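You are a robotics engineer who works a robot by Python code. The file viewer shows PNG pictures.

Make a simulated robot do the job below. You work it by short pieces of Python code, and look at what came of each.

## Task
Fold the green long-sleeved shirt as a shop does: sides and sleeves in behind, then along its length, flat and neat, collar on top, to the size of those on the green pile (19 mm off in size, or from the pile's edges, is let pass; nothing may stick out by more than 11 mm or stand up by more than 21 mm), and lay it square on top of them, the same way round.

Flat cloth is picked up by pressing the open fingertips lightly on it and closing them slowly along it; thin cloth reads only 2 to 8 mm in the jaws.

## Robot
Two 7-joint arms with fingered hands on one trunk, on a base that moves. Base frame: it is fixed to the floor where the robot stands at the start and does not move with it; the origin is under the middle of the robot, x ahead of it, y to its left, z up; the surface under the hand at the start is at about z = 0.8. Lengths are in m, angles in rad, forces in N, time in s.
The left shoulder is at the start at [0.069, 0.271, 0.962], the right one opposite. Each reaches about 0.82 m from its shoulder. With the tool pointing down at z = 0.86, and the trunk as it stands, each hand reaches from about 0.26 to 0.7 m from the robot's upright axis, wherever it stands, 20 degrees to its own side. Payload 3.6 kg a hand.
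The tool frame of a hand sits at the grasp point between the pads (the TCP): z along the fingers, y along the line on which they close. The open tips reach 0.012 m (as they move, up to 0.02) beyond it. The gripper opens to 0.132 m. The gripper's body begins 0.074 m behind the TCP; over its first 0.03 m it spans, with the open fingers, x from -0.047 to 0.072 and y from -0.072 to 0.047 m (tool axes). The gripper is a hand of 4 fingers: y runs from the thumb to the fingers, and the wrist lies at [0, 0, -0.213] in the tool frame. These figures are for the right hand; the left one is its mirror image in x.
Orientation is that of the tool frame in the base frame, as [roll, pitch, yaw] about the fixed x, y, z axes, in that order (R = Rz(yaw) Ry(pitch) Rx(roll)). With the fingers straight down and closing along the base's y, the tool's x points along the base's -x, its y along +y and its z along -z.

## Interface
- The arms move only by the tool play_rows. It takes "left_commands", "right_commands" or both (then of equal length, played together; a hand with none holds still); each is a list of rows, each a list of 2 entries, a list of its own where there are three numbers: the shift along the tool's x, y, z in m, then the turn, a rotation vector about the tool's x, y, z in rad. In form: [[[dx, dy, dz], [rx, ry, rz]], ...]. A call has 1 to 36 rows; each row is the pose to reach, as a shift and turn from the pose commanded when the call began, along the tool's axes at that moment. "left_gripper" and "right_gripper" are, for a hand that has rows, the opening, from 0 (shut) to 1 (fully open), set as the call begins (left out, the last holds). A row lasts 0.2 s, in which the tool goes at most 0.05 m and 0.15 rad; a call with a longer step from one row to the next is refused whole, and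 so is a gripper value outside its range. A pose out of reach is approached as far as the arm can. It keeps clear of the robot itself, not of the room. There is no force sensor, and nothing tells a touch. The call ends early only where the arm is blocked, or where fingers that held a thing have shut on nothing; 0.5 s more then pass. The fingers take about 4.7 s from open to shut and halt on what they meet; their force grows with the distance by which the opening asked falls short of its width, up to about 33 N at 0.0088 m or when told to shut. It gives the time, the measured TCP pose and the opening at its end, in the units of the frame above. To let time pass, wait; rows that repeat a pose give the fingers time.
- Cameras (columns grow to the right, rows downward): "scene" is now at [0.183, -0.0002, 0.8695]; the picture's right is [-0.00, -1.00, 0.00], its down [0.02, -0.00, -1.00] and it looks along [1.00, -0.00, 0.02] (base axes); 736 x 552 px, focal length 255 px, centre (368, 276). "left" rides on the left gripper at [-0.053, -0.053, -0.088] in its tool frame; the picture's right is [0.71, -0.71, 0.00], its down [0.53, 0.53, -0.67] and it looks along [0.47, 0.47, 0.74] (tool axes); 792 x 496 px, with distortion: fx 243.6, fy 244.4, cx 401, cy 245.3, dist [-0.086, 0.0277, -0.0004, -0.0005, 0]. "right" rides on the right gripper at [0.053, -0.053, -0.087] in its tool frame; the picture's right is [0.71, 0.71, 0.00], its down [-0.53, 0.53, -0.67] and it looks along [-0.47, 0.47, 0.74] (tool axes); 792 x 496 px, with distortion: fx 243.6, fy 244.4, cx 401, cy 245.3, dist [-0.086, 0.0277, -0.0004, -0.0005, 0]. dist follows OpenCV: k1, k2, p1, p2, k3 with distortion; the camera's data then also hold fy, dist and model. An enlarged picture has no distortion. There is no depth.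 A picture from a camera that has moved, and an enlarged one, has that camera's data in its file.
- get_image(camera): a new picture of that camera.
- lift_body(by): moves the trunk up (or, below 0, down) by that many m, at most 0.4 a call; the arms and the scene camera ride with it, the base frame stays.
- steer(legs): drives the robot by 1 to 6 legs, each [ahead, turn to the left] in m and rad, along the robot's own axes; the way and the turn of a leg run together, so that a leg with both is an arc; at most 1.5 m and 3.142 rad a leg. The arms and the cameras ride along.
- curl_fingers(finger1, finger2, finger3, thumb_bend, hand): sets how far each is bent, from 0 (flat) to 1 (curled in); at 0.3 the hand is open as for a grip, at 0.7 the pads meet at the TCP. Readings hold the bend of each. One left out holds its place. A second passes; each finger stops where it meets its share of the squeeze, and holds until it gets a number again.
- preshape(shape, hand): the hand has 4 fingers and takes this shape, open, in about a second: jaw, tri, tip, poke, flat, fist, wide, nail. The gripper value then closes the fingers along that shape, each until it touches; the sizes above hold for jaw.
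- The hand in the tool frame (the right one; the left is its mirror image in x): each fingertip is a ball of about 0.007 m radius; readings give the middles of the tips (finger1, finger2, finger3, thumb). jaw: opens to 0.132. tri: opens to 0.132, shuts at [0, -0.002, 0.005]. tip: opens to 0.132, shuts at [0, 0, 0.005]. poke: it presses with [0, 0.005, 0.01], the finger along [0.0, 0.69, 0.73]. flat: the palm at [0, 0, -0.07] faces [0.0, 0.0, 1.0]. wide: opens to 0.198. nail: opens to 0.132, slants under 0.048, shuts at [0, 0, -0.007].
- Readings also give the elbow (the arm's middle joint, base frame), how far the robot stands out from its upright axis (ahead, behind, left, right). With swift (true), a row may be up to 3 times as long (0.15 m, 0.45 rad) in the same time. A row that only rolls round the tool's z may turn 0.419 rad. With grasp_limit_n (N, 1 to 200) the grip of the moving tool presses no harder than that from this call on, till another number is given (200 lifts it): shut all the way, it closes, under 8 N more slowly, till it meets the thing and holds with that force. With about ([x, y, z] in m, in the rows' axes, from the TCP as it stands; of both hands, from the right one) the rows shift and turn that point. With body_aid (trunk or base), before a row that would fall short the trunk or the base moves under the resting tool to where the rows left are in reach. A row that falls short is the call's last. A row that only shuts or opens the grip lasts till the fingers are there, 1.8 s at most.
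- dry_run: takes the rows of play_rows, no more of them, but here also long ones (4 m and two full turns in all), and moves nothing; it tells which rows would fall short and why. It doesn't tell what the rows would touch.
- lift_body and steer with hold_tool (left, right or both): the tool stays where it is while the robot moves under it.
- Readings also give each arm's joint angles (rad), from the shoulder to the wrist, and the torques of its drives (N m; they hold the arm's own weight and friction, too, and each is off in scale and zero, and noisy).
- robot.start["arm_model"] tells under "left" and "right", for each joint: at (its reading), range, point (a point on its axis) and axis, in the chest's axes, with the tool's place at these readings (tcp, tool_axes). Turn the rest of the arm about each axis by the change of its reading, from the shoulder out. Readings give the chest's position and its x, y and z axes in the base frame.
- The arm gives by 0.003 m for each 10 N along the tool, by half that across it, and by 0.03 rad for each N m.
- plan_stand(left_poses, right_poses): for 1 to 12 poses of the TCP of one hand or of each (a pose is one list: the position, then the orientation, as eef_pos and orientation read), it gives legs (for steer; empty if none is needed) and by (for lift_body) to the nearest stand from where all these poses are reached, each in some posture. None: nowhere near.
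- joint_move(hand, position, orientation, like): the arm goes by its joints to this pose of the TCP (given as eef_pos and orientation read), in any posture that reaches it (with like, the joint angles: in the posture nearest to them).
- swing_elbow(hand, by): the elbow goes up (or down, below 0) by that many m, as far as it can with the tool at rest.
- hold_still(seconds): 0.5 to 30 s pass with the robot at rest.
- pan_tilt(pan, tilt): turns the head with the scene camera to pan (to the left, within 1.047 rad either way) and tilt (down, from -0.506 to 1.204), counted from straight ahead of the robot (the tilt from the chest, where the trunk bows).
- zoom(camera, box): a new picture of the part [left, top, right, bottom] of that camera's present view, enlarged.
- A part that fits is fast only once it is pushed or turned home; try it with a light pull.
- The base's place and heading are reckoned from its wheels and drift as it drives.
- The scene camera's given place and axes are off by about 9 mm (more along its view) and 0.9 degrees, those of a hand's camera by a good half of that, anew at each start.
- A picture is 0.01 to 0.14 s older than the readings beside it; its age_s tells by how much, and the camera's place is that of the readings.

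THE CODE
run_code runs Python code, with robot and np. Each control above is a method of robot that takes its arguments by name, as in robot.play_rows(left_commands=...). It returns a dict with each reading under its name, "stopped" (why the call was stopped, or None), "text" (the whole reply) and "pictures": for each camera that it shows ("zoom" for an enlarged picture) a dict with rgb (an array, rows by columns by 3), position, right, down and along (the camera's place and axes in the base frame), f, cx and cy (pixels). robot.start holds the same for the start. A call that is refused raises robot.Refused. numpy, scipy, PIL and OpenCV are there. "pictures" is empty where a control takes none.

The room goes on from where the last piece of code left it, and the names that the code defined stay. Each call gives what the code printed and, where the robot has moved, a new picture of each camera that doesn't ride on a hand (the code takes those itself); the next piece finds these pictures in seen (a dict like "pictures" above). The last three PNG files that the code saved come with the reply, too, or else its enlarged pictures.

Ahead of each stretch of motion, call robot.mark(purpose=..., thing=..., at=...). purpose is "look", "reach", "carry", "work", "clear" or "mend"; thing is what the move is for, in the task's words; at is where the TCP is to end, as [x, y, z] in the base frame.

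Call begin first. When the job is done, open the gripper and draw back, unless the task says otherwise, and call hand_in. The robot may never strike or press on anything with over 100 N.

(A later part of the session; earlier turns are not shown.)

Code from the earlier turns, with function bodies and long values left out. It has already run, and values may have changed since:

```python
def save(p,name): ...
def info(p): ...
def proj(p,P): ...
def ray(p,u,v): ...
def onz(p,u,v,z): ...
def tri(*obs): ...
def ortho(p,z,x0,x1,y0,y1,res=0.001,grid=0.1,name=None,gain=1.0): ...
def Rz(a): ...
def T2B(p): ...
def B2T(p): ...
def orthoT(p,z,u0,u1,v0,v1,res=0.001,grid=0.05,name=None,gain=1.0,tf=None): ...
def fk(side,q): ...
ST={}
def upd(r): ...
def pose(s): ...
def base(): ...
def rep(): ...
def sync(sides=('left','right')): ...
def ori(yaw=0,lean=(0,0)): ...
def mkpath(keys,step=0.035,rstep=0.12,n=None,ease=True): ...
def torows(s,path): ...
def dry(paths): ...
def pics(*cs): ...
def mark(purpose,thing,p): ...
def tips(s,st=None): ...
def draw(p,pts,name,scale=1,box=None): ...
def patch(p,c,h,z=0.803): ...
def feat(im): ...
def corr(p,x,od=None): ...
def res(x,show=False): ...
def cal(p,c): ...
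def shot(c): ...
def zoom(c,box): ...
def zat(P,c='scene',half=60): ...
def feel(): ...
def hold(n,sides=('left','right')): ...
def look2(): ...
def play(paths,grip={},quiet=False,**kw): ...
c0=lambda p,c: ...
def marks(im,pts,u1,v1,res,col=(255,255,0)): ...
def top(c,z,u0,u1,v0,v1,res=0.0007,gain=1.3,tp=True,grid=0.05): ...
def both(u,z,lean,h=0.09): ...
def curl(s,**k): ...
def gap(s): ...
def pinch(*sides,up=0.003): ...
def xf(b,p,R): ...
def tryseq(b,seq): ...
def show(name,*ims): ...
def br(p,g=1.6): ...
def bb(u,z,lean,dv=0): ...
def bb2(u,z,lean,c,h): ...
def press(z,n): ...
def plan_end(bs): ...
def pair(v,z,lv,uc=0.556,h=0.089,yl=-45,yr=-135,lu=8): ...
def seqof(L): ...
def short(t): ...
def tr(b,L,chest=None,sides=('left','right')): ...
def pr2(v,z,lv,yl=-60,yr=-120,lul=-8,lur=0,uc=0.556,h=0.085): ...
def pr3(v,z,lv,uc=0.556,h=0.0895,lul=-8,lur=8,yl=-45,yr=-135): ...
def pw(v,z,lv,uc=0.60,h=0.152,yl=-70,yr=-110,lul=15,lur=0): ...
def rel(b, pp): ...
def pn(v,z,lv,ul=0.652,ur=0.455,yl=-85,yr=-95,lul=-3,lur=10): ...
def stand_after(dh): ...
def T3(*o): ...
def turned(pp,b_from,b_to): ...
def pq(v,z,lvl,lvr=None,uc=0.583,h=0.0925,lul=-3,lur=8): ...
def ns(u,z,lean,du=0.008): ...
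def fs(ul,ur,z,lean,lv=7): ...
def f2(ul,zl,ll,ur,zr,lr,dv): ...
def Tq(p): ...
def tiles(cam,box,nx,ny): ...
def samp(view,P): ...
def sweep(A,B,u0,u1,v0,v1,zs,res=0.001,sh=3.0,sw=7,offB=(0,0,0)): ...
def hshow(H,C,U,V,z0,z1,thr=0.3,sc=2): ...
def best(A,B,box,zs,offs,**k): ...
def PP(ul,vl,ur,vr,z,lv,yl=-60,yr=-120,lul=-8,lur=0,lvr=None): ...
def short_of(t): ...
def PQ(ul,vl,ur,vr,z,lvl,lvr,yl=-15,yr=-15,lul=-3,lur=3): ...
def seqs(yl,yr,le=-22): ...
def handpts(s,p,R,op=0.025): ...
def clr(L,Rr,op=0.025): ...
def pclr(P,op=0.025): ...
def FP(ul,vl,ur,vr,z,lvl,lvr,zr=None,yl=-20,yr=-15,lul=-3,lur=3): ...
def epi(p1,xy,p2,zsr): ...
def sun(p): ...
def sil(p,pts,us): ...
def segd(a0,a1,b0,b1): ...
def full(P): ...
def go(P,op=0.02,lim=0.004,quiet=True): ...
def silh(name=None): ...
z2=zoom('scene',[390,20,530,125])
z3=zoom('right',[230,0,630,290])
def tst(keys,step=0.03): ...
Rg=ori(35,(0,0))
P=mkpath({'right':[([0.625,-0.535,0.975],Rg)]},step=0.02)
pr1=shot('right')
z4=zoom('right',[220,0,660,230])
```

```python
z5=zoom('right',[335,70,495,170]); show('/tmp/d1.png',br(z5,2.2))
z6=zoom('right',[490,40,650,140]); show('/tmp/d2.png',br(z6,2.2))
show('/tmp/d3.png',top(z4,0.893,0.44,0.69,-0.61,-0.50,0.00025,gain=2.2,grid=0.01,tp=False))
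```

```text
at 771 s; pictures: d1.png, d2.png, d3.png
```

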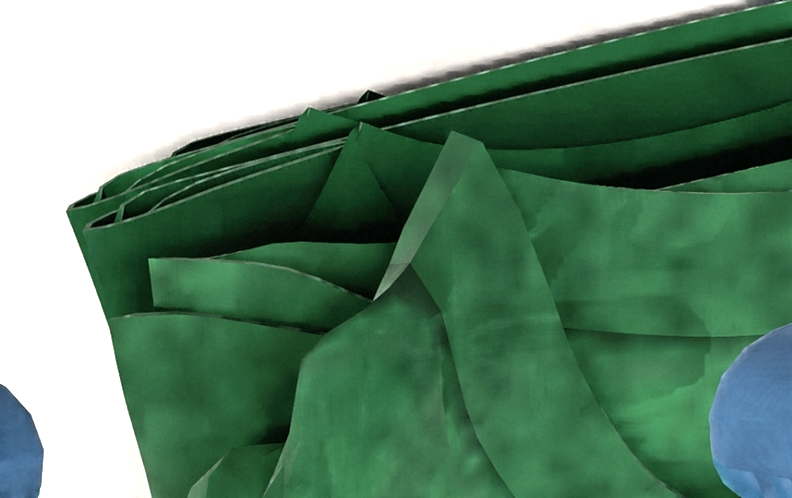

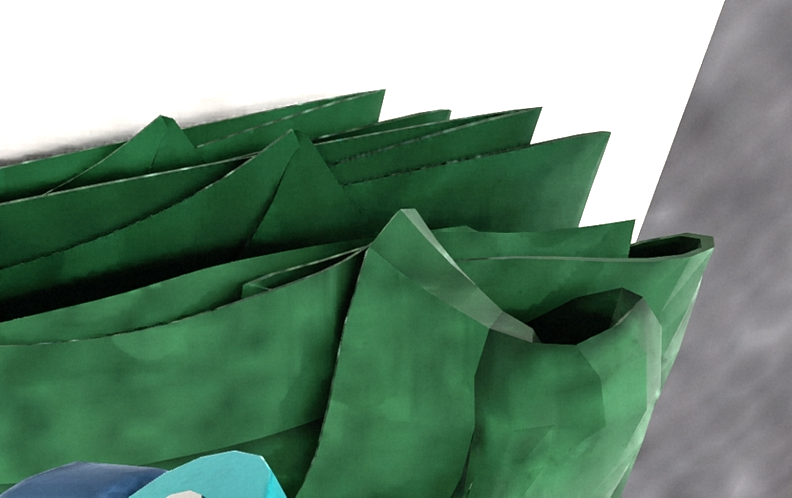

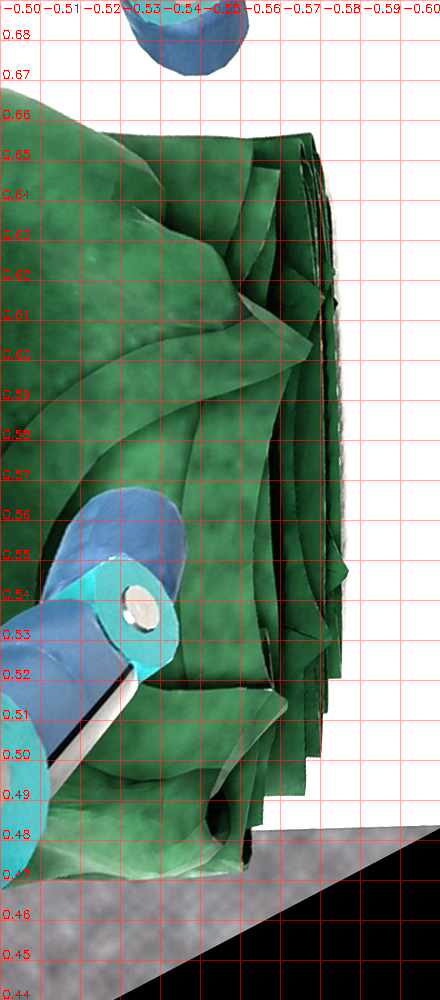

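```python
print(T3((z3,126,65),(z5,303,358)))
print(T3((z3,152,30),(z5,374,299)))
print('hem corner',T3((z3,83,122),(z5,110,318)))
print('hem corner2',T3((z3,86,92),(z5,150,258)))
print('near tip',T3((z2,568,143),(z6,408,208)))
print('near hem',T3((z2,630,277),(z6,712,236)))
print(np.array(ST['left_fingertips']).round(4), ST['left_bend'])
print(np.array(ST['right_fingertips']).round(4), ST['right_bend'])
show('/tmp/e1.png',top(z4,0.906,0.56,0.69,-0.60,-0.48,0.0002,gain=2.2,grid=0.01,tp=False),top(z3,0.906,0.56,0.69,-0.60,-0.48,0.0002,gain=2.2,grid=0.01,tp=False))
```

```text
(array([ 0.6247, -0.559 ,  0.9078]), [0.0028, 0.0028])
(array([ 0.614 , -0.5622,  0.8984]), [0.0031, 0.0031])
hem corner (array([ 0.6557, -0.5621,  0.8886]), [0.0003, 0.0003])
hem corner2 (array([ 0.6485, -0.568 ,  0.8846]), [0.0001, 0.0001])
near tip (array([ 0.5117, -0.5778,  0.9071]), [0.0096, 0.0096])
near hem (array([ 0.476 , -0.5631,  0.8974]), [0.0003, 0.0003])
[[-0.0983  0.0003 -0.012 ]
 [-0.0009  0.0211  0.0051]
 [ 0.0983 -0.0004 -0.012 ]
 [-0.0005 -0.0216  0.0046]] [0.0, 0.61, 0.0, 0.61]
[[ 0.053   0.      0.0042]
 [-0.0006  0.0627  0.0048]
 [-0.0533 -0.0003  0.0052]
 [ 0.0004 -0.0479  0.0052]] [0.42, 0.36, 0.42, 0.44]
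at 771 s; pictures: e1.png
```

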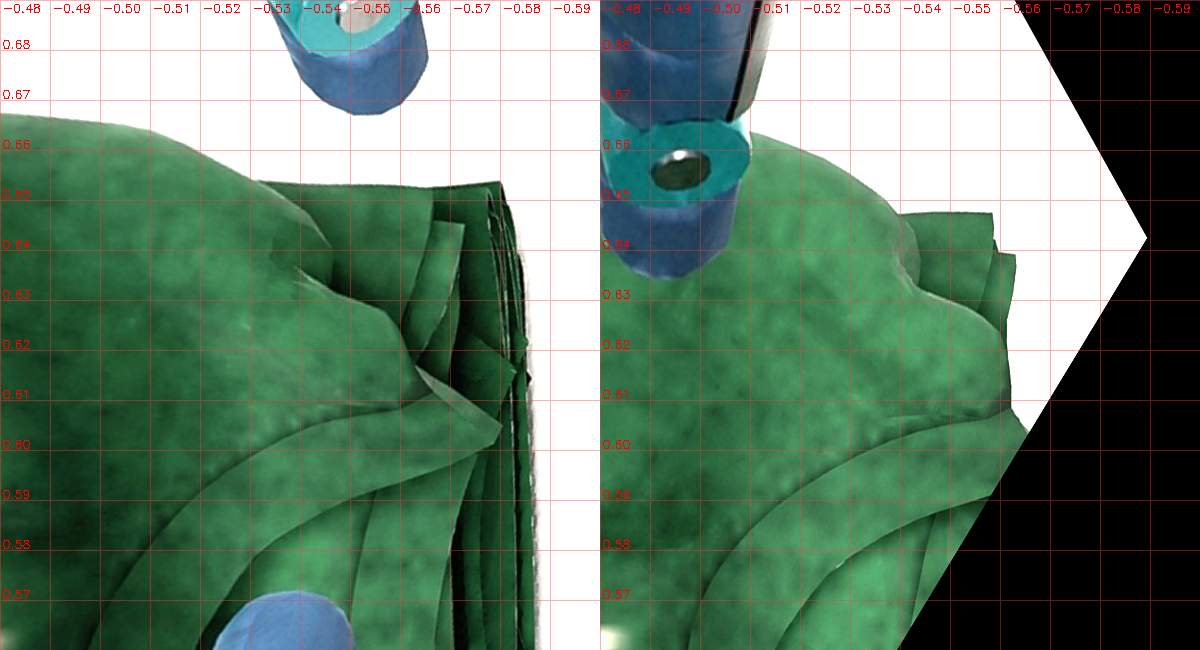

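```python
curl('right',finger1=0.0,finger3=0.0,finger2=0.6,thumb_bend=0.6)
mark('reach','shirt far shoulder',[0.622,-0.548,0.909])
P=mkpath({'right':[([0.623,-0.548,0.935],Rg),([0.622,-0.548,0.909],Rg)]},step=0.016)
ok=go(P); feel()
pr2=shot('right'); z7=zoom('right',[250,60,560,290]); show('/tmp/f1.png',br(z7,2.0)); show('/tmp/f2.png',br(pr2,1.6))
z8=zoom('scene',[235,5,525,200]); show('/tmp/f3.png',br(z8,1.8))
```

```text
curl right [[24.6, 5.2], [-22.9, 5.1]] [0.09, 0.6, 0.12, 0.6] 
clear (0.124, 4, 1)
  left cmd [ 0.7449 -0.3002  1.0006] err [ 0.1 -0.   0.1] tips [[21.1, 5.1], [-21.6, 4.6]] w 0.0871 tq [13.37, 3.57, 5.78, -1.37]
  right cmd [ 0.622 -0.548  0.909] err [ 0.6 -0.6  0.6] tips [[24.6, 5.2], [-22.9, 5.1]] w 0.0871 tq [20.49, 3.87, 2.37, -0.12]
at 774 s; pictures: scene, f1.png, f2.png, f3.png
```

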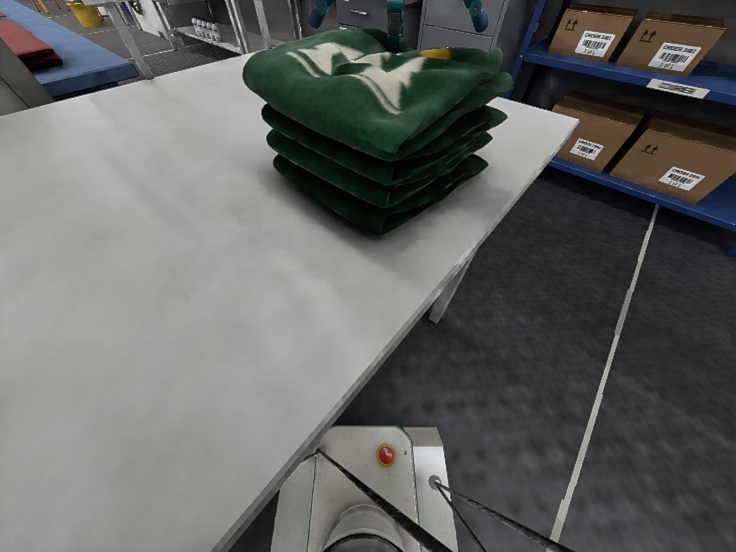

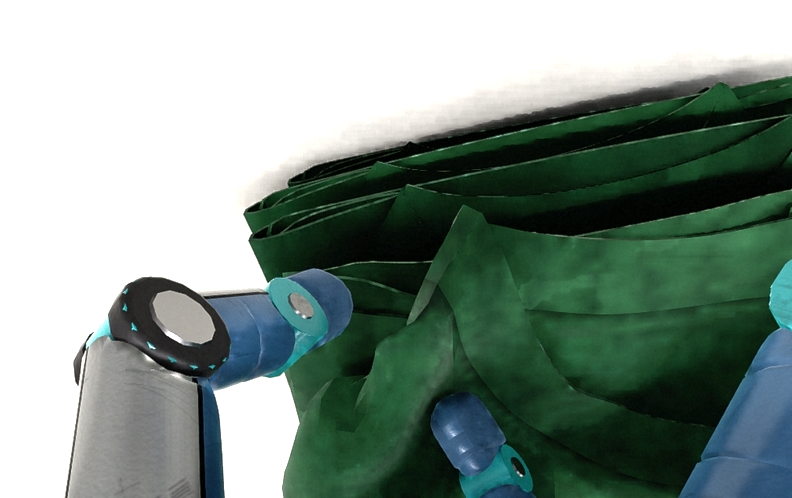

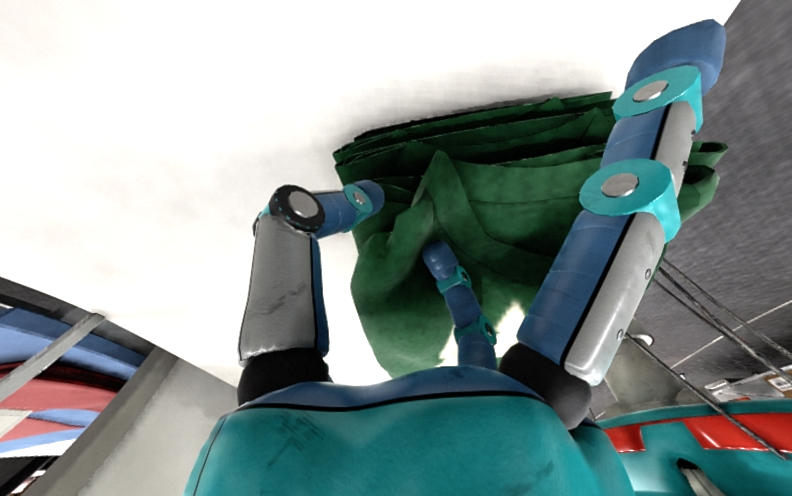

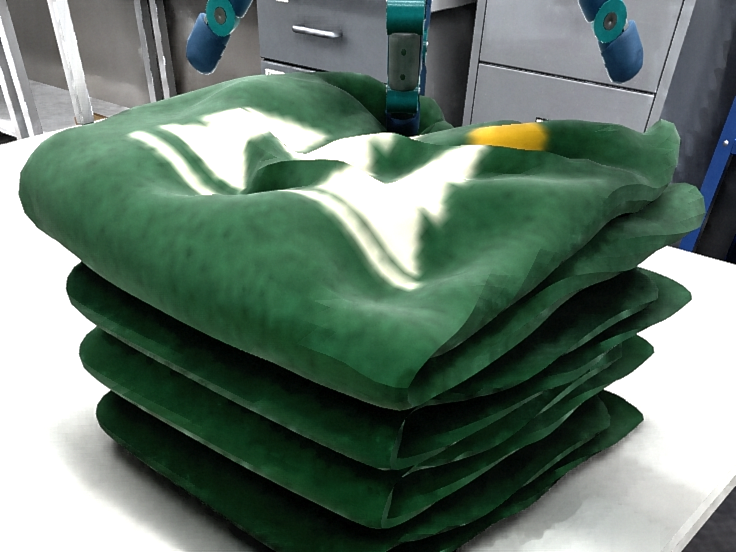

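```python
print(T3((z5,455,131),(z7,465,206)))
go({'right':[(np.array([0.622,-0.548,0.907]),Rg)]})
mark('work','shirt far shoulder',[0.620,-0.530,0.912])
curl('right',finger2=0.8,thumb_bend=0.8); print(gap('right')); feel()
z7=zoom('right',[250,60,560,290]); show('/tmp/f1.png',br(z7,2.0))
z8=zoom('scene',[235,5,525,200]); show('/tmp/f3.png',br(z8,1.8))
```

```text
(array([ 0.6026, -0.5768,  0.8859]), [0.0004, 0.0004])
clear (0.162, 4, 1)
 curl right [[10.3, 2.5], [-3.1, 2.2]] [0.01, 0.69, 0.0, 0.69] 
0.013403730823916155
  left cmd [ 0.7449 -0.3002  1.0006] err [0.  0.  0.1] tips [[21.1, 5.1], [-21.6, 4.6]] w 0.0871 tq [13.48, 3.46, 5.96, -1.74]
  right cmd [ 0.622 -0.548  0.907] err [ 0.5 -0.9  0.4] tips [[10.3, 2.5], [-3.1, 2.2]] w 0.0838 tq [21.23, 4.42, 2.46, 0.07]
at 776 s; pictures: scene, f1.png, f3.png
```

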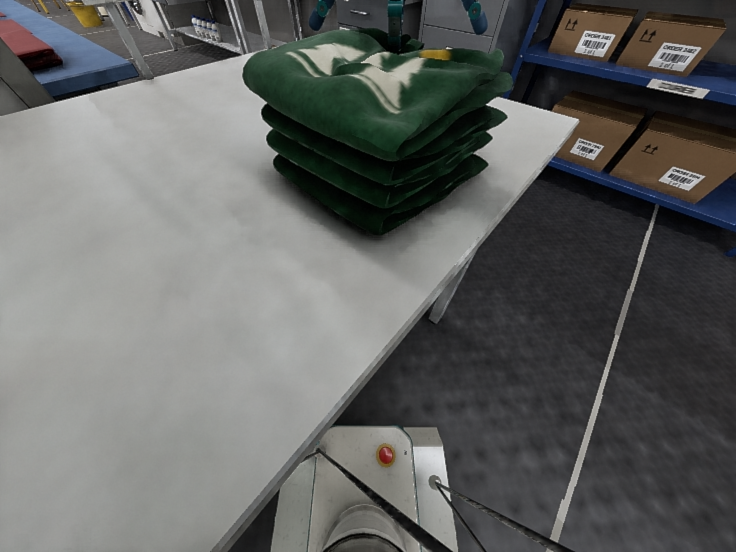

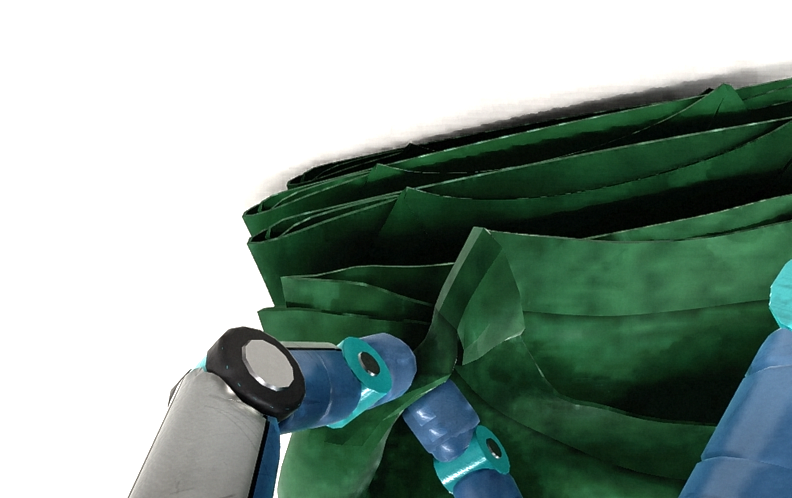

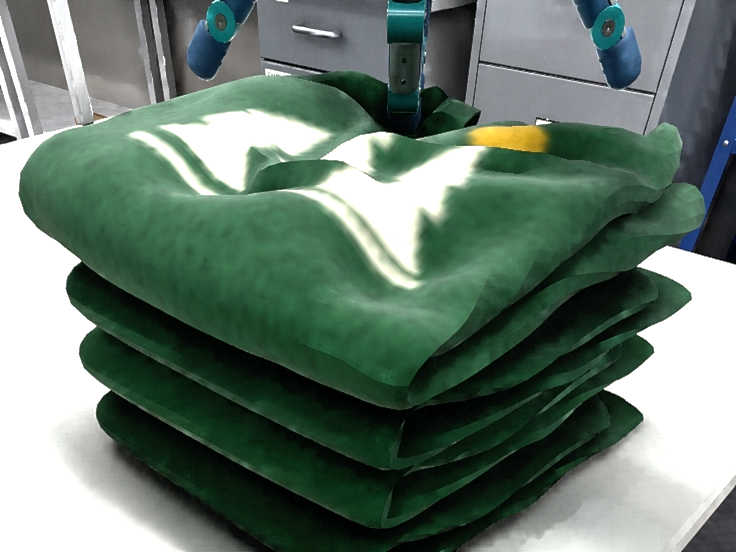

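```python
P=mkpath({'right':[([0.622,-0.545,0.928],Rg),([0.623,-0.533,0.936],Rg),([0.624,-0.526,0.926],Rg),([0.624,-0.529,0.912],Rg)]},step=0.009)
ok=go(P); print(gap('right')); feel()
z7=zoom('right',[250,40,660,330]); show('/tmp/f1.png',br(z7,2.0))
z8=zoom('scene',[235,5,525,200]); show('/tmp/f3.png',br(z8,1.8))
show('/tmp/f2.png',top(z7,0.893,0.44,0.69,-0.61,-0.50,0.00025,gain=2.2,grid=0.01,tp=False))
```

```text
clear (0.132, 4, 1)
0.013403730823916155
  left cmd [ 0.7449 -0.3002  1.0006] err [0.  0.  0.1] tips [[21.1, 5.1], [-21.6, 4.6]] w 0.0871 tq [13.4, 3.26, 5.85, -1.43]
  right cmd [ 0.624 -0.529  0.912] err [-0.2 -0.6 -0.1] tips [[10.3, 2.5], [-3.1, 2.2]] w 0.0842 tq [20.52, 4.02, 2.8, -0.17]
at 778 s; pictures: scene, f1.png, f3.png, f2.png
```

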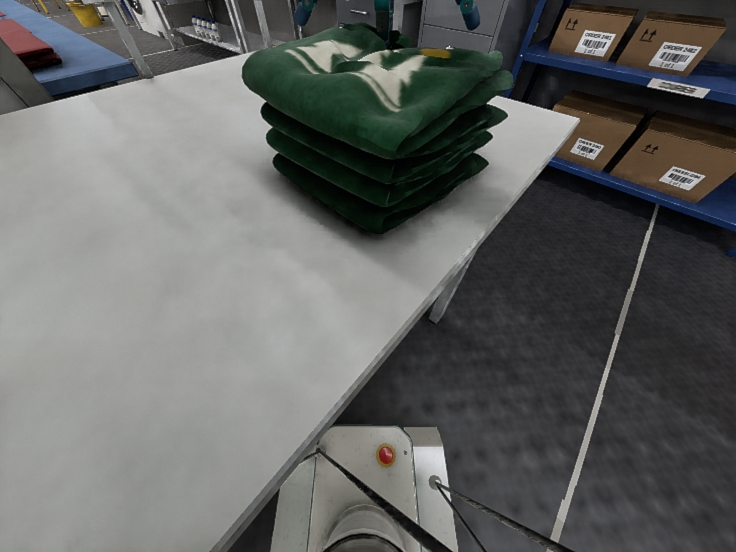

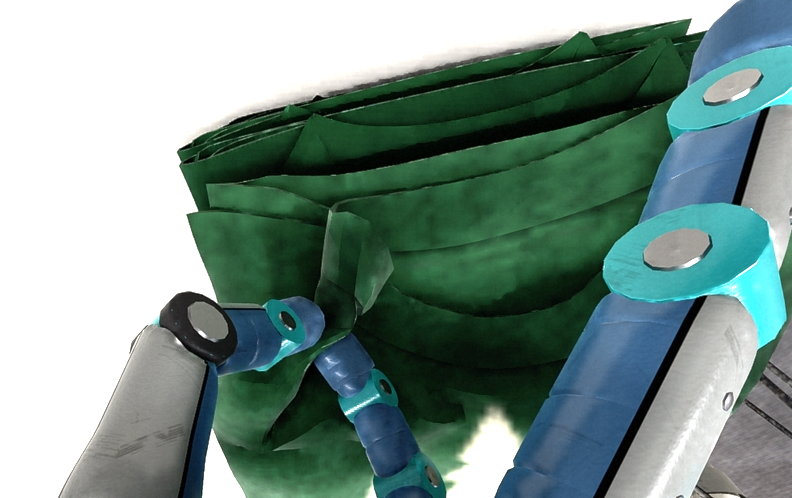

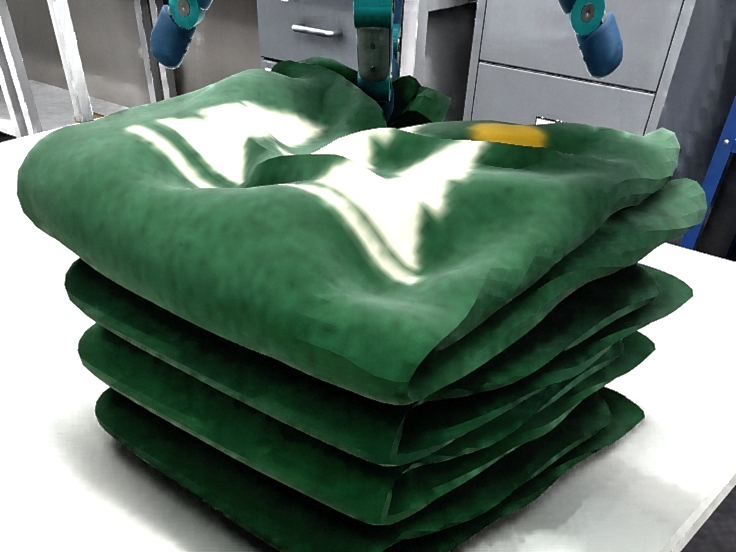

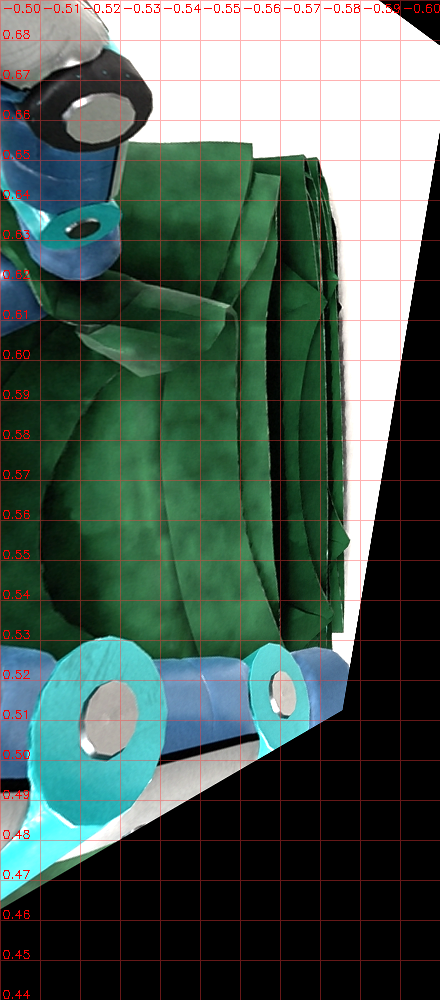

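```python
mark('clear','shirt far shoulder',[0.59,-0.53,0.975])
curl('right',finger2=0.58,thumb_bend=0.66)
Rn=ori(20,(0,0))
P=mkpath({'right':[([0.624,-0.529,0.94],Rg),([0.595,-0.53,0.98],Rn)]},step=0.02)
ok=go(P); print(gap('right')); rep()
pr3=shot('right')
z9=zoom('right',[250,10,660,270]); show('/tmp/f1.png',br(z9,2.0))
z8=silh(); show('/tmp/f3.png',br(z8,1.8))
show('/tmp/f2.png',top(z9,0.893,0.44,0.69,-0.61,-0.45,0.00025,gain=2.2,grid=0.01,tp=False)); print(B2T(pr3['position']))
```

```text
curl right [[26.8, 5.4], [-12.3, 4.7]] [0.01, 0.58, 0.0, 0.66] 
clear (0.127, 4, 1)
0.040803186150103525
t 780.4 stopped None base [ 0.2553 -0.0953 -0.8296] chest z 1.1411
  left [ 0.7448 -0.3002  1.0007] z [ 0. -0. -1.] y [ 0.18  0.98 -0.  ] w 0.0871 q [1.754, 1.033, -1.578, 1.693, -1.283, 1.403, 0.047]
  right [ 0.5948 -0.5303  0.9802] z [ 0.   -0.01 -1.  ] y [-0.34  0.94 -0.01] w 0.0851 q [1.595, 0.347, -1.148, 0.995, 1.501, -1.676, -1.798]
far ridge (v,z): [(-0.373, 0.9204), (-0.39, 0.9201), (-0.409, 0.9215), (-0.428, 0.9215), (-0.449, 0.9224), (-0.471, 0.9237), (-0.495, 0.9248), (-0.521, 0.9224), (-0.55, 0.9117)]
[ 0.5667 -0.5975  1.0721]
at 780 s; pictures: scene, f1.png, f3.png, f2.png
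```

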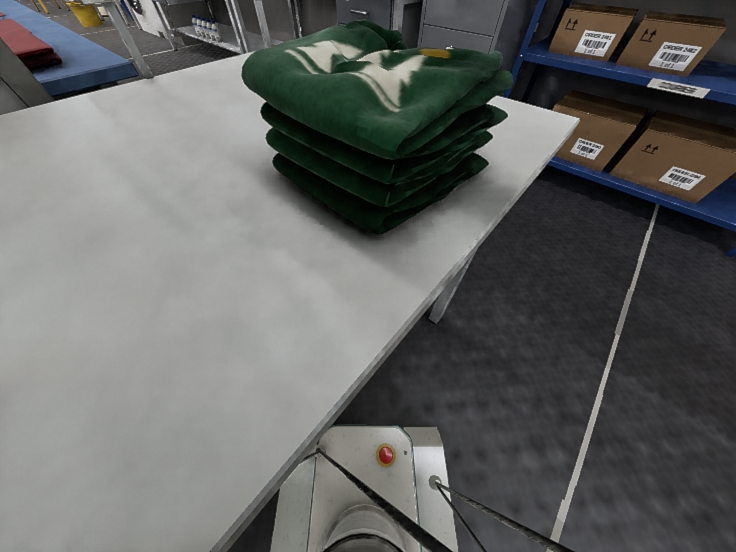

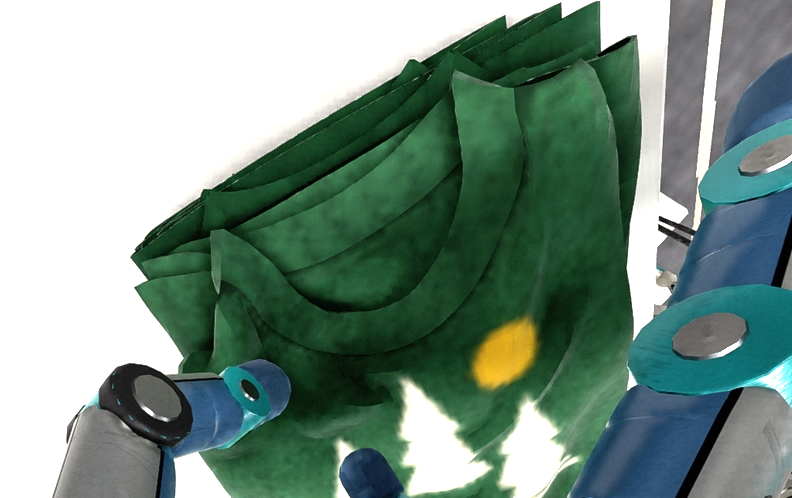

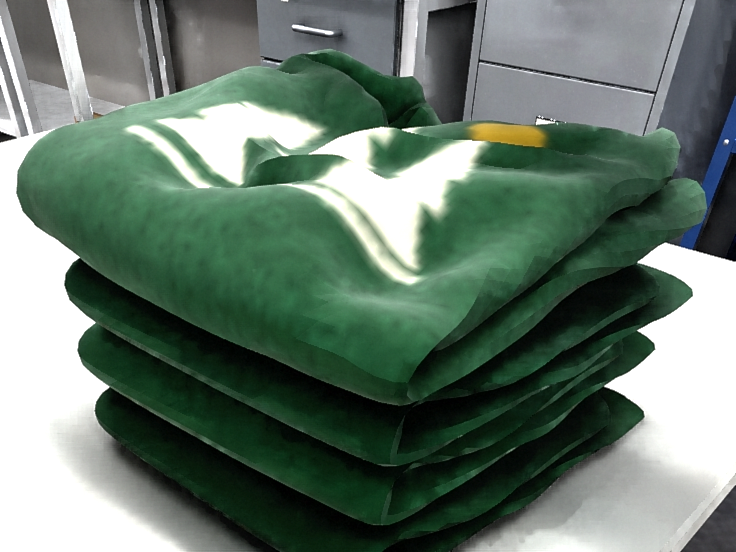

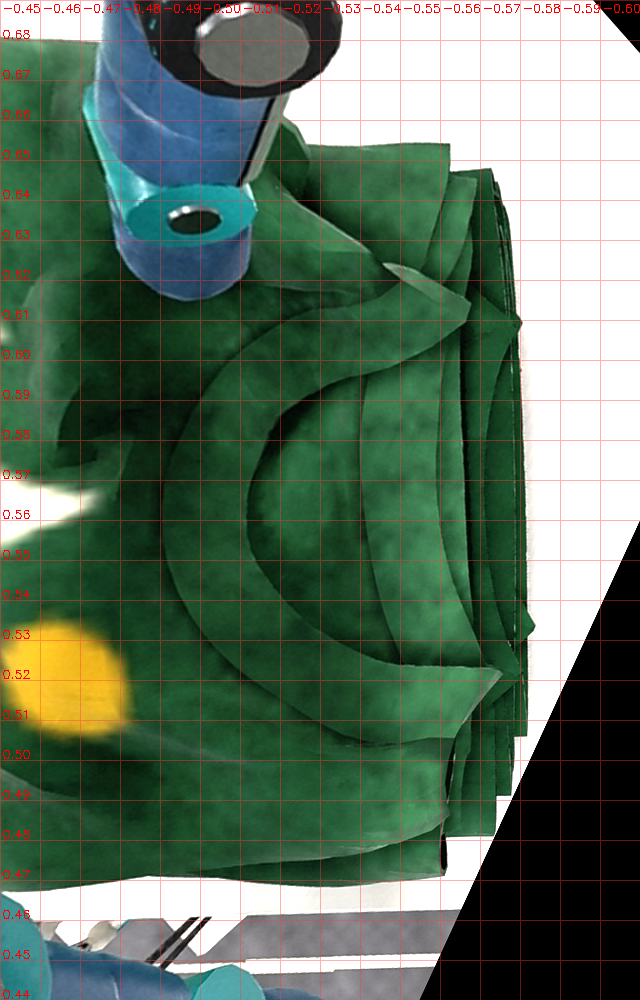

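```python
VA=tiles('right',[250,10,640,340],2,2)
for yaw in (-90,-60,-30,0,20,45,70,90):
    R_=ori(yaw,(0,0))
    print(yaw,tst({'right':[([0.55,-0.53,0.98],R_),([0.505,-0.54,0.95],R_),([0.505,-0.54,0.908],R_),([0.505,-0.525,0.93],R_)]}))
```

```text
-90 OK
-60 OK
-30 OK
0 OK
20 OK
45 OK
70 OK
90 OK
at 780 s; pictures: scene, 1901_zoom.png, 1902_zoom.png, 1903_zoom.png
```

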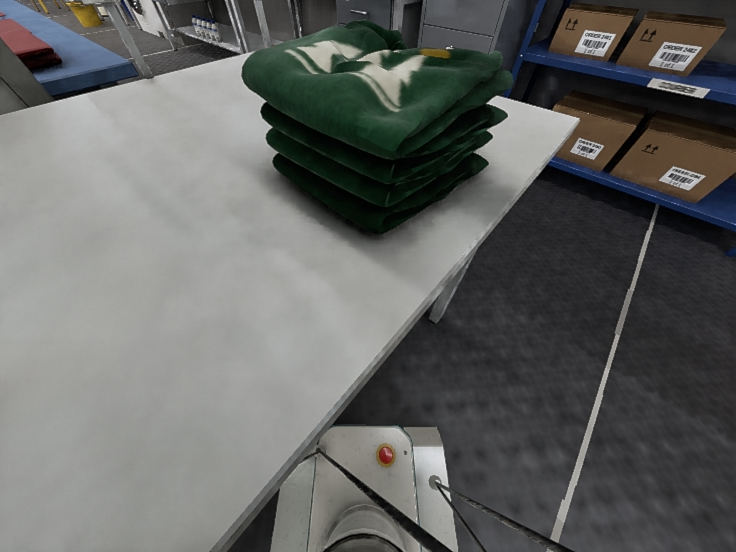

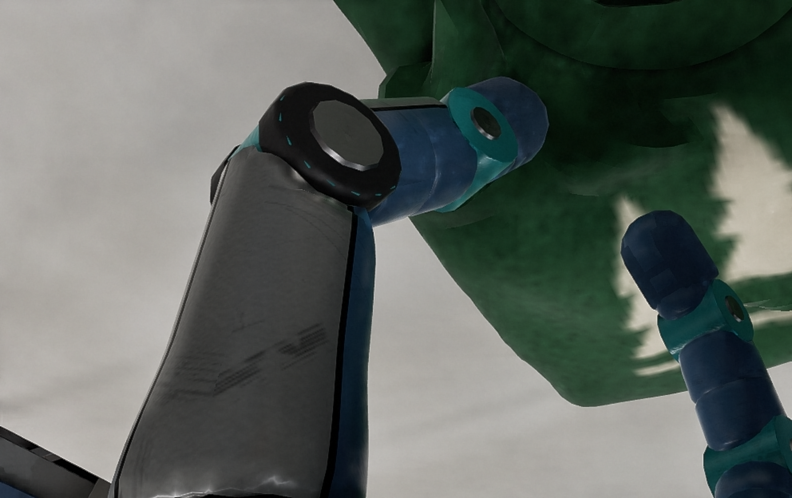

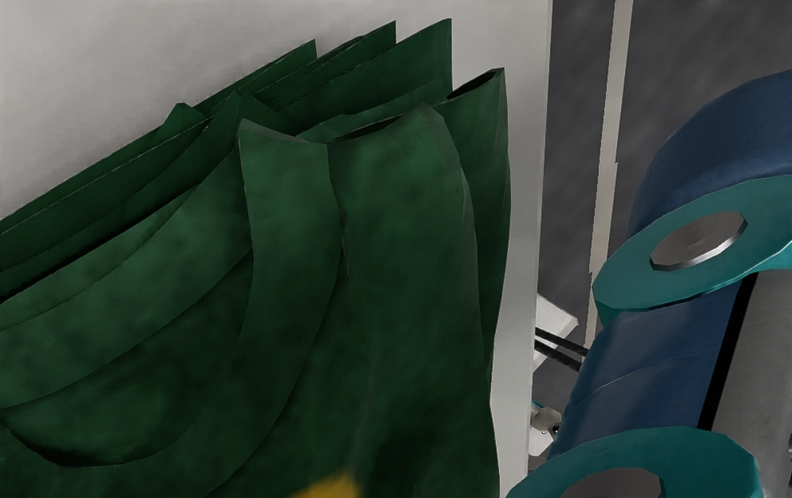

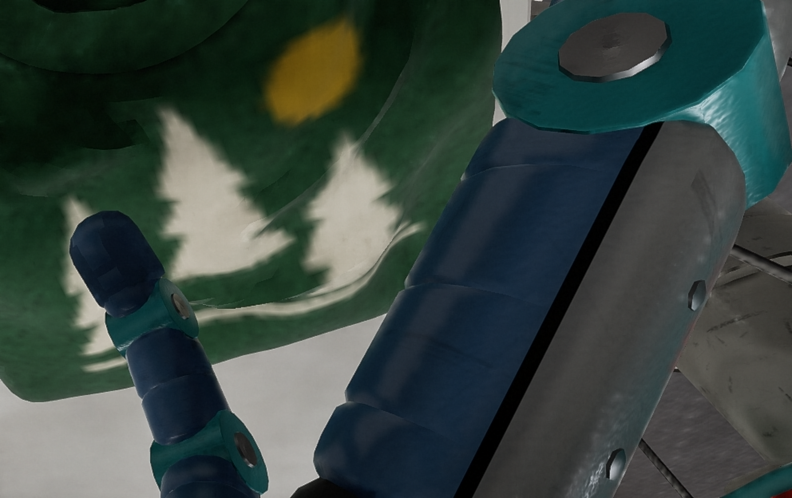

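```python
mark('reach','shirt near shoulder',[0.505,-0.54,0.91])
ok=go(mkpath({'right':[([0.56,-0.53,0.98],Rn)]},step=0.02))
VB=tiles('right',[220,0,620,340],2,2); pr4=shot('right')
zz=np.arange(0.88,0.94,0.001)
H,C,U,V=sweep(VA,VB,0.45,0.68,-0.60,-0.34,zz,sw=5)
show('/tmp/g1.png',hshow(H,C,U,V,0.88,0.94,0.4,sc=3))
z10=zoom('right',[220,0,620,250]); show('/tmp/g2.png',br(z10,2.0))
show('/tmp/g3.png',top(pr4,0.908,0.44,0.69,-0.61,-0.33,0.0004,gain=2.0,grid=0.05,tp=False)); print(B2T(pr4['position']))
```

```text
clear (0.144, 4, 1)
[ 0.5319 -0.5973  1.0716]
at 781 s; pictures: scene, g1.png, g2.png, g3.png
```

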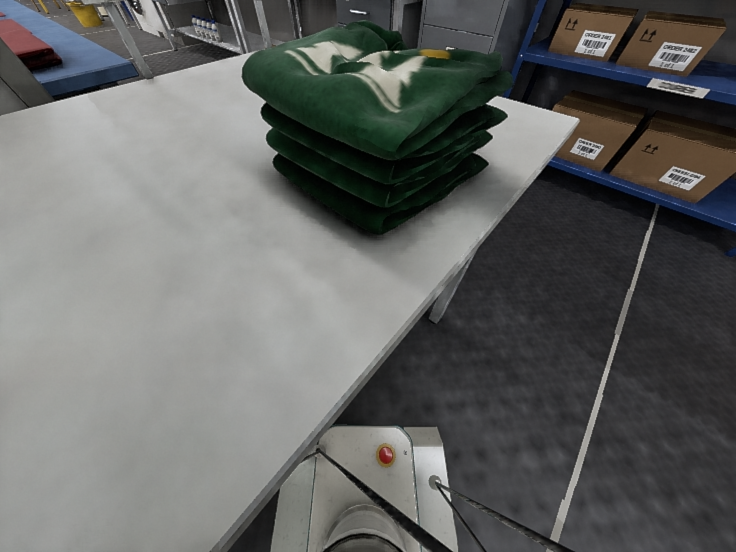

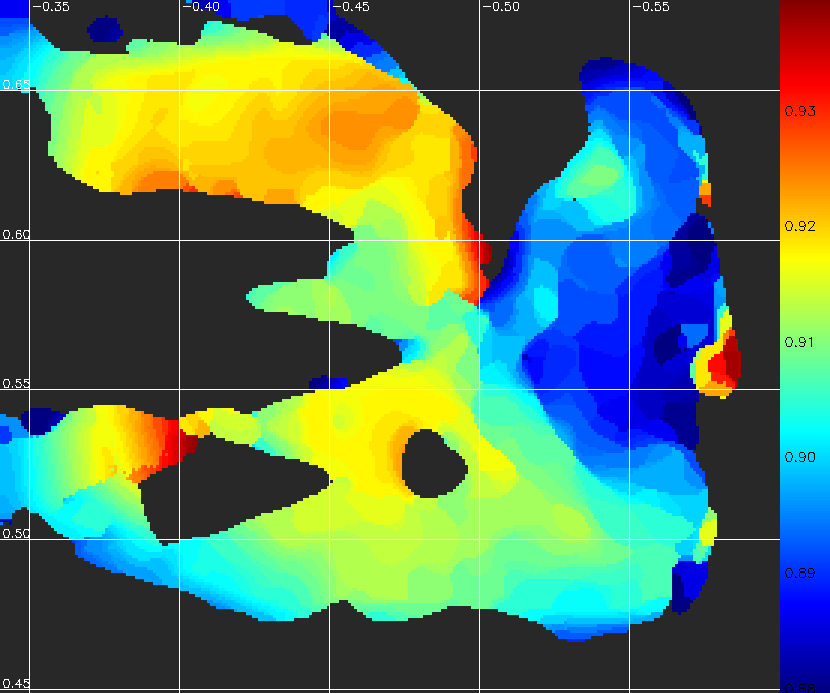

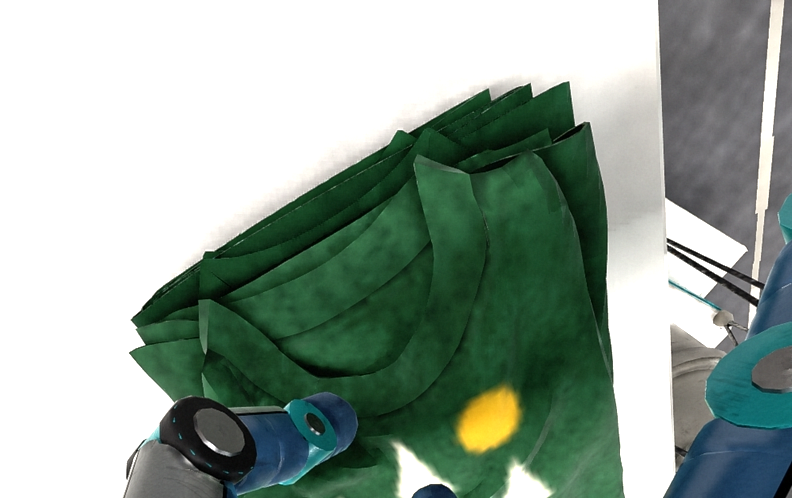

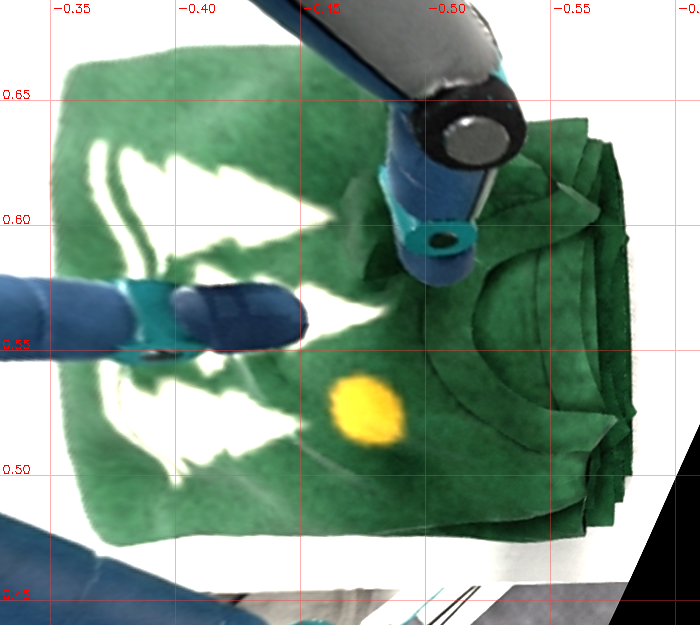

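```python
for n,a,b in [('near tip',(454,70),(415,155)),('junction',(514,88),(470,174)),('sh corner',(583,61),(533,151)),('hem corner',(636,36),(588,122)),('hem2',(599,52),(548,129)),('far tip',(211,230),(199,300)),('far hem',(135,287),(129,352)),('pile near hem',(599,2),(569,82)),('pile tip',(452,52),(428,129)),('pile far tip',(206,189),(207,251))]:
    print(n,T3((z9,*a),(z10,*b)))
z11=zoom('right',[410,40,540,122]); show('/tmp/h1.png',br(z11,2.4))
z12=zoom('scene',[440,35,530,110]); show('/tmp/h2.png',br(z12,2.4))
```

```text
near tip (array([ 0.5218, -0.5753,  0.8931]), [0.0002, 0.0002])
junction (array([ 0.5083, -0.5647,  0.9014]), [0.0003, 0.0003])
sh corner (array([ 0.4894, -0.5625,  0.9015]), [0.0004, 0.0004])
hem corner (array([ 0.4692, -0.5599,  0.8894]), [0.0, 0.0])
hem2 (array([ 0.4832, -0.5635,  0.8974]), [0.0013, 0.0013])
far tip (array([ 0.6153, -0.5665,  0.8881]), [0.0004, 0.0004])
far hem (array([ 0.6558, -0.5612,  0.8888]), [0.0001, 0.0001])
pile near hem (array([ 0.4611, -0.5671,  0.851 ]), [0.0003, 0.0003])
pile tip (array([ 0.5128, -0.5763,  0.8584]), [0.0002, 0.0002])
pile far tip (array([ 0.6227, -0.574 ,  0.8322]), [0.0001, 0.0001])
at 781 s; pictures: h1.png, h2.png
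```

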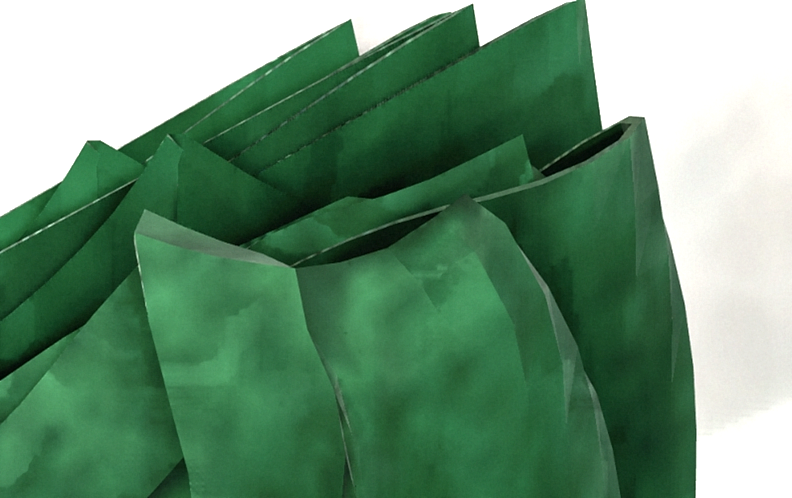

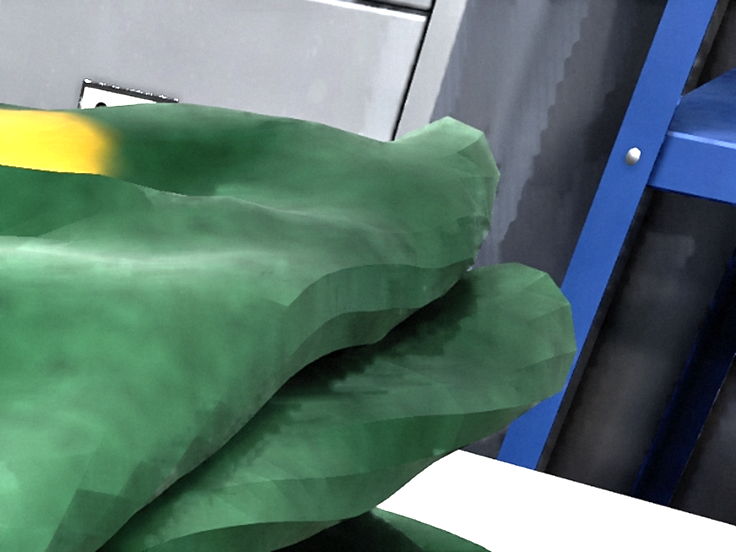

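```python
Rg=ori(-15,(0,0))
curl('right',finger2=0.64,thumb_bend=0.56)
mark('reach','shirt near shoulder',[0.511,-0.549,0.906])
P=mkpath({'right':[([0.516,-0.547,0.945],Rg),([0.511,-0.549,0.906],Rg)]},step=0.018)
ok=go(P); feel()
z7=zoom('right',[250,60,560,290]); show('/tmp/f1.png',br(z7,2.0))
z12=zoom('scene',[420,15,540,120]); show('/tmp/h2.png',br(z12,2.4))
print([B2T(t).round(4) for t in tips('right')])
```

```text
curl right [[16.7, 5.3], [-30.6, 4.8]] [0.01, 0.64, 0.0, 0.55] 
clear (0.16, 4, 1)
  left cmd [ 0.7449 -0.3002  1.0006] err [-0.1  0.   0.1] tips [[21.1, 5.1], [-21.6, 4.6]] w 0.0871 tq [13.58, 3.8, 6.03, -1.67]
  right cmd [ 0.511 -0.549  0.906] err [ 0.5 -0.3  0.3] tips [[16.7, 5.3], [-30.6, 4.8]] w 0.0888 tq [18.49, 4.4, 4.46, 0.1]
[array([ 0.417 , -0.5243,  0.9178]), array([ 0.5159, -0.5332,  0.9009]), array([ 0.6064, -0.5742,  0.918 ]), array([ 0.5038, -0.5789,  0.9016])]
at 784 s; pictures: scene, f1.png, h2.png
```

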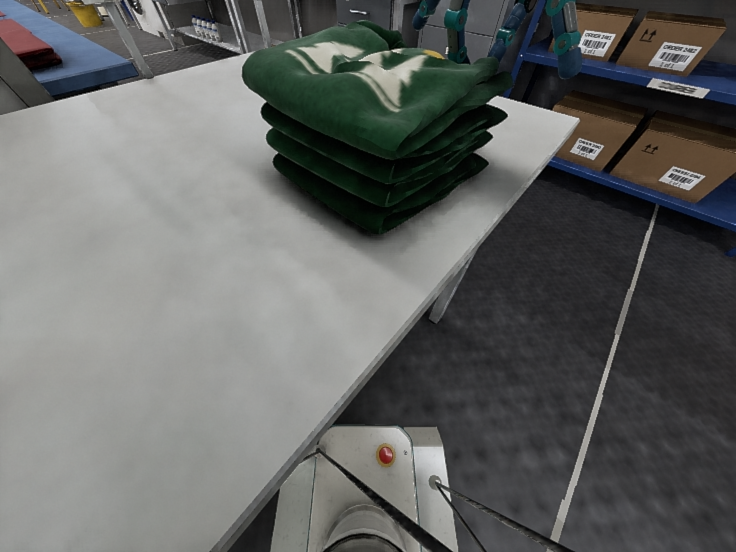

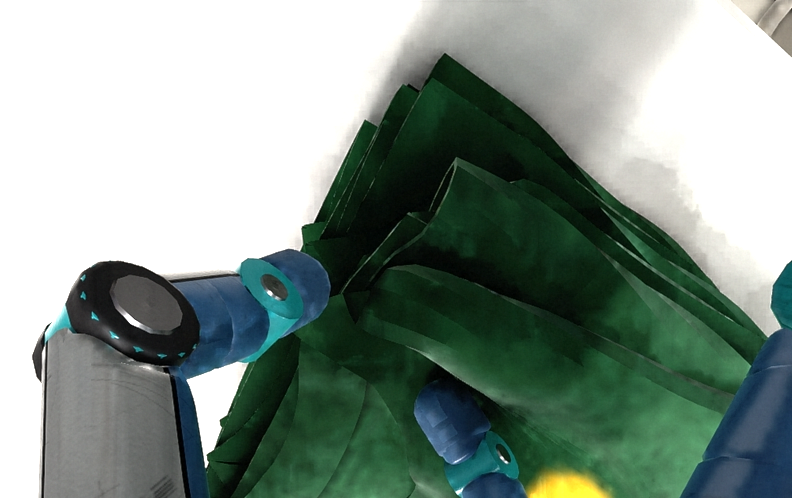

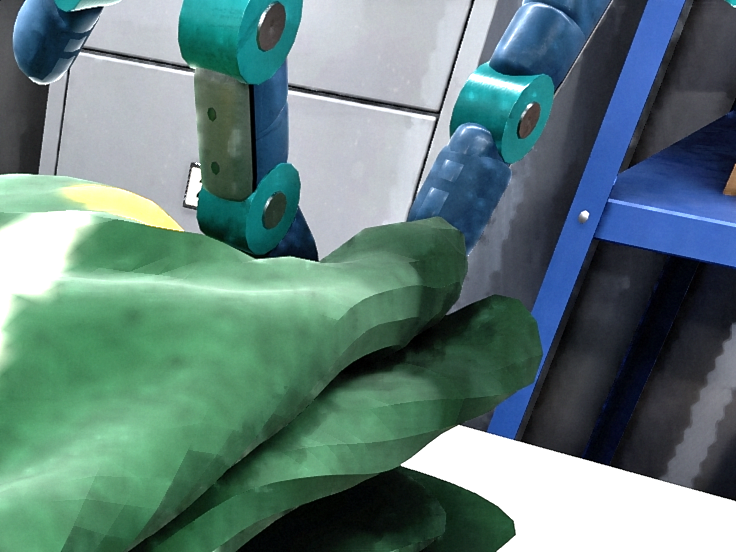

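```python
go({'right':[(np.array([0.510,-0.549,0.904]),Rg)]})
mark('work','shirt near shoulder',[0.510,-0.538,0.909])
curl('right',finger2=0.8,thumb_bend=0.8); print(gap('right')); feel()
z7=zoom('right',[250,60,560,290]); show('/tmp/f1.png',br(z7,2.0))
z12=zoom('scene',[420,15,540,120]); show('/tmp/h2.png',br(z12,2.4))
```

```text
clear (0.239, 0, 6)
 curl right [[2.8, -1.0], [-6.2, 2.5]] [0.01, 0.74, 0.0, 0.73] 
0.009719053451854249
  left cmd [ 0.7449 -0.3002  1.0006] err [0.  0.  0.1] tips [[21.1, 5.1], [-21.6, 4.6]] w 0.0871 tq [13.5, 3.52, 6.05, -1.29]
  right cmd [ 0.51  -0.549  0.904] err [ 0.3 -1.2  0.1] tips [[2.8, -1.0], [-6.2, 2.5]] w 0.0842 tq [19.66, 3.73, 4.54, 0.01]
at 786 s; pictures: scene, f1.png, h2.png
```

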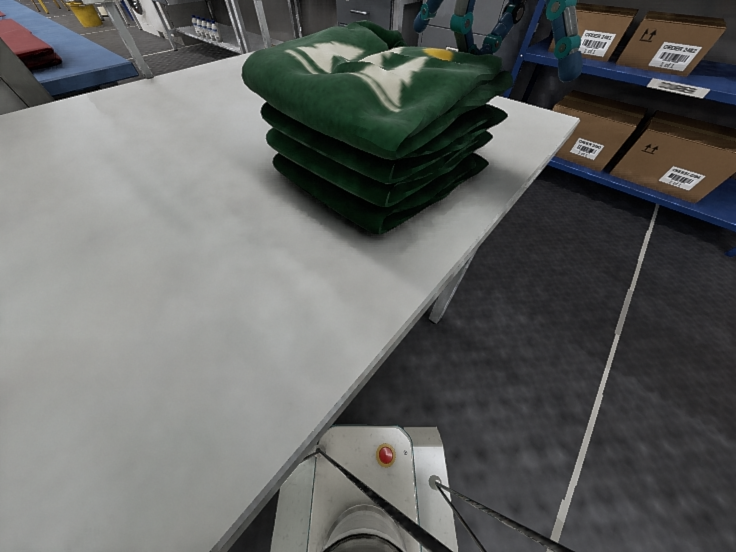

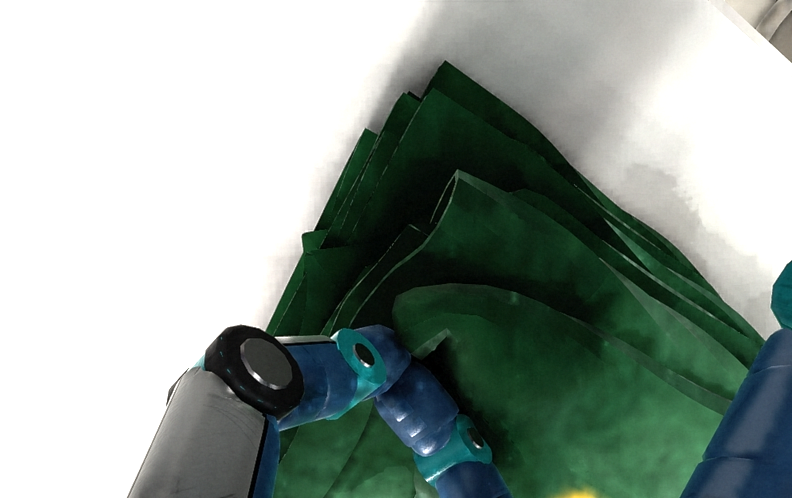

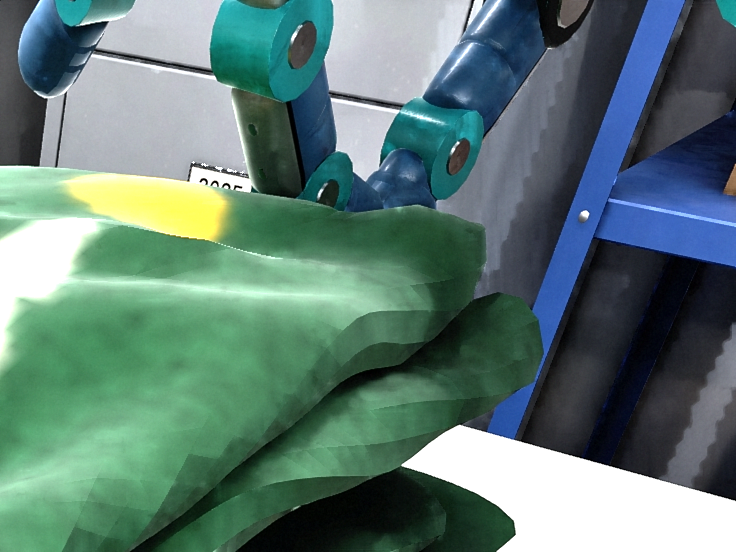

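```python
mark('work','shirt near shoulder',[0.510,-0.528,0.904])
P=mkpath({'right':[([0.510,-0.528,0.904],Rg)]},step=0.005)
ok=go(P); feel()
z7=zoom('right',[250,60,560,290]); show('/tmp/f1.png',br(z7,2.0))
z12=zoom('scene',[420,15,540,120]); show('/tmp/h2.png',br(z12,2.4))
show('/tmp/f2.png',top(z7,0.892,0.44,0.60,-0.60,-0.48,0.0002,gain=2.4,grid=0.01,tp=False))
```

```text
clear (0.221, 0, 6)
  left cmd [ 0.7449 -0.3002  1.0006] err [0.  0.  0.1] tips [[21.1, 5.1], [-21.6, 4.6]] w 0.0871 tq [13.24, 3.27, 5.91, -1.36]
  right cmd [ 0.51  -0.528  0.904] err [ 0.5 -0.8  0.1] tips [[2.8, -1.0], [-6.2, 2.5]] w 0.0842 tq [19.47, 3.44, 4.55, -0.18]
at 787 s; pictures: scene, f1.png, h2.png, f2.png
```

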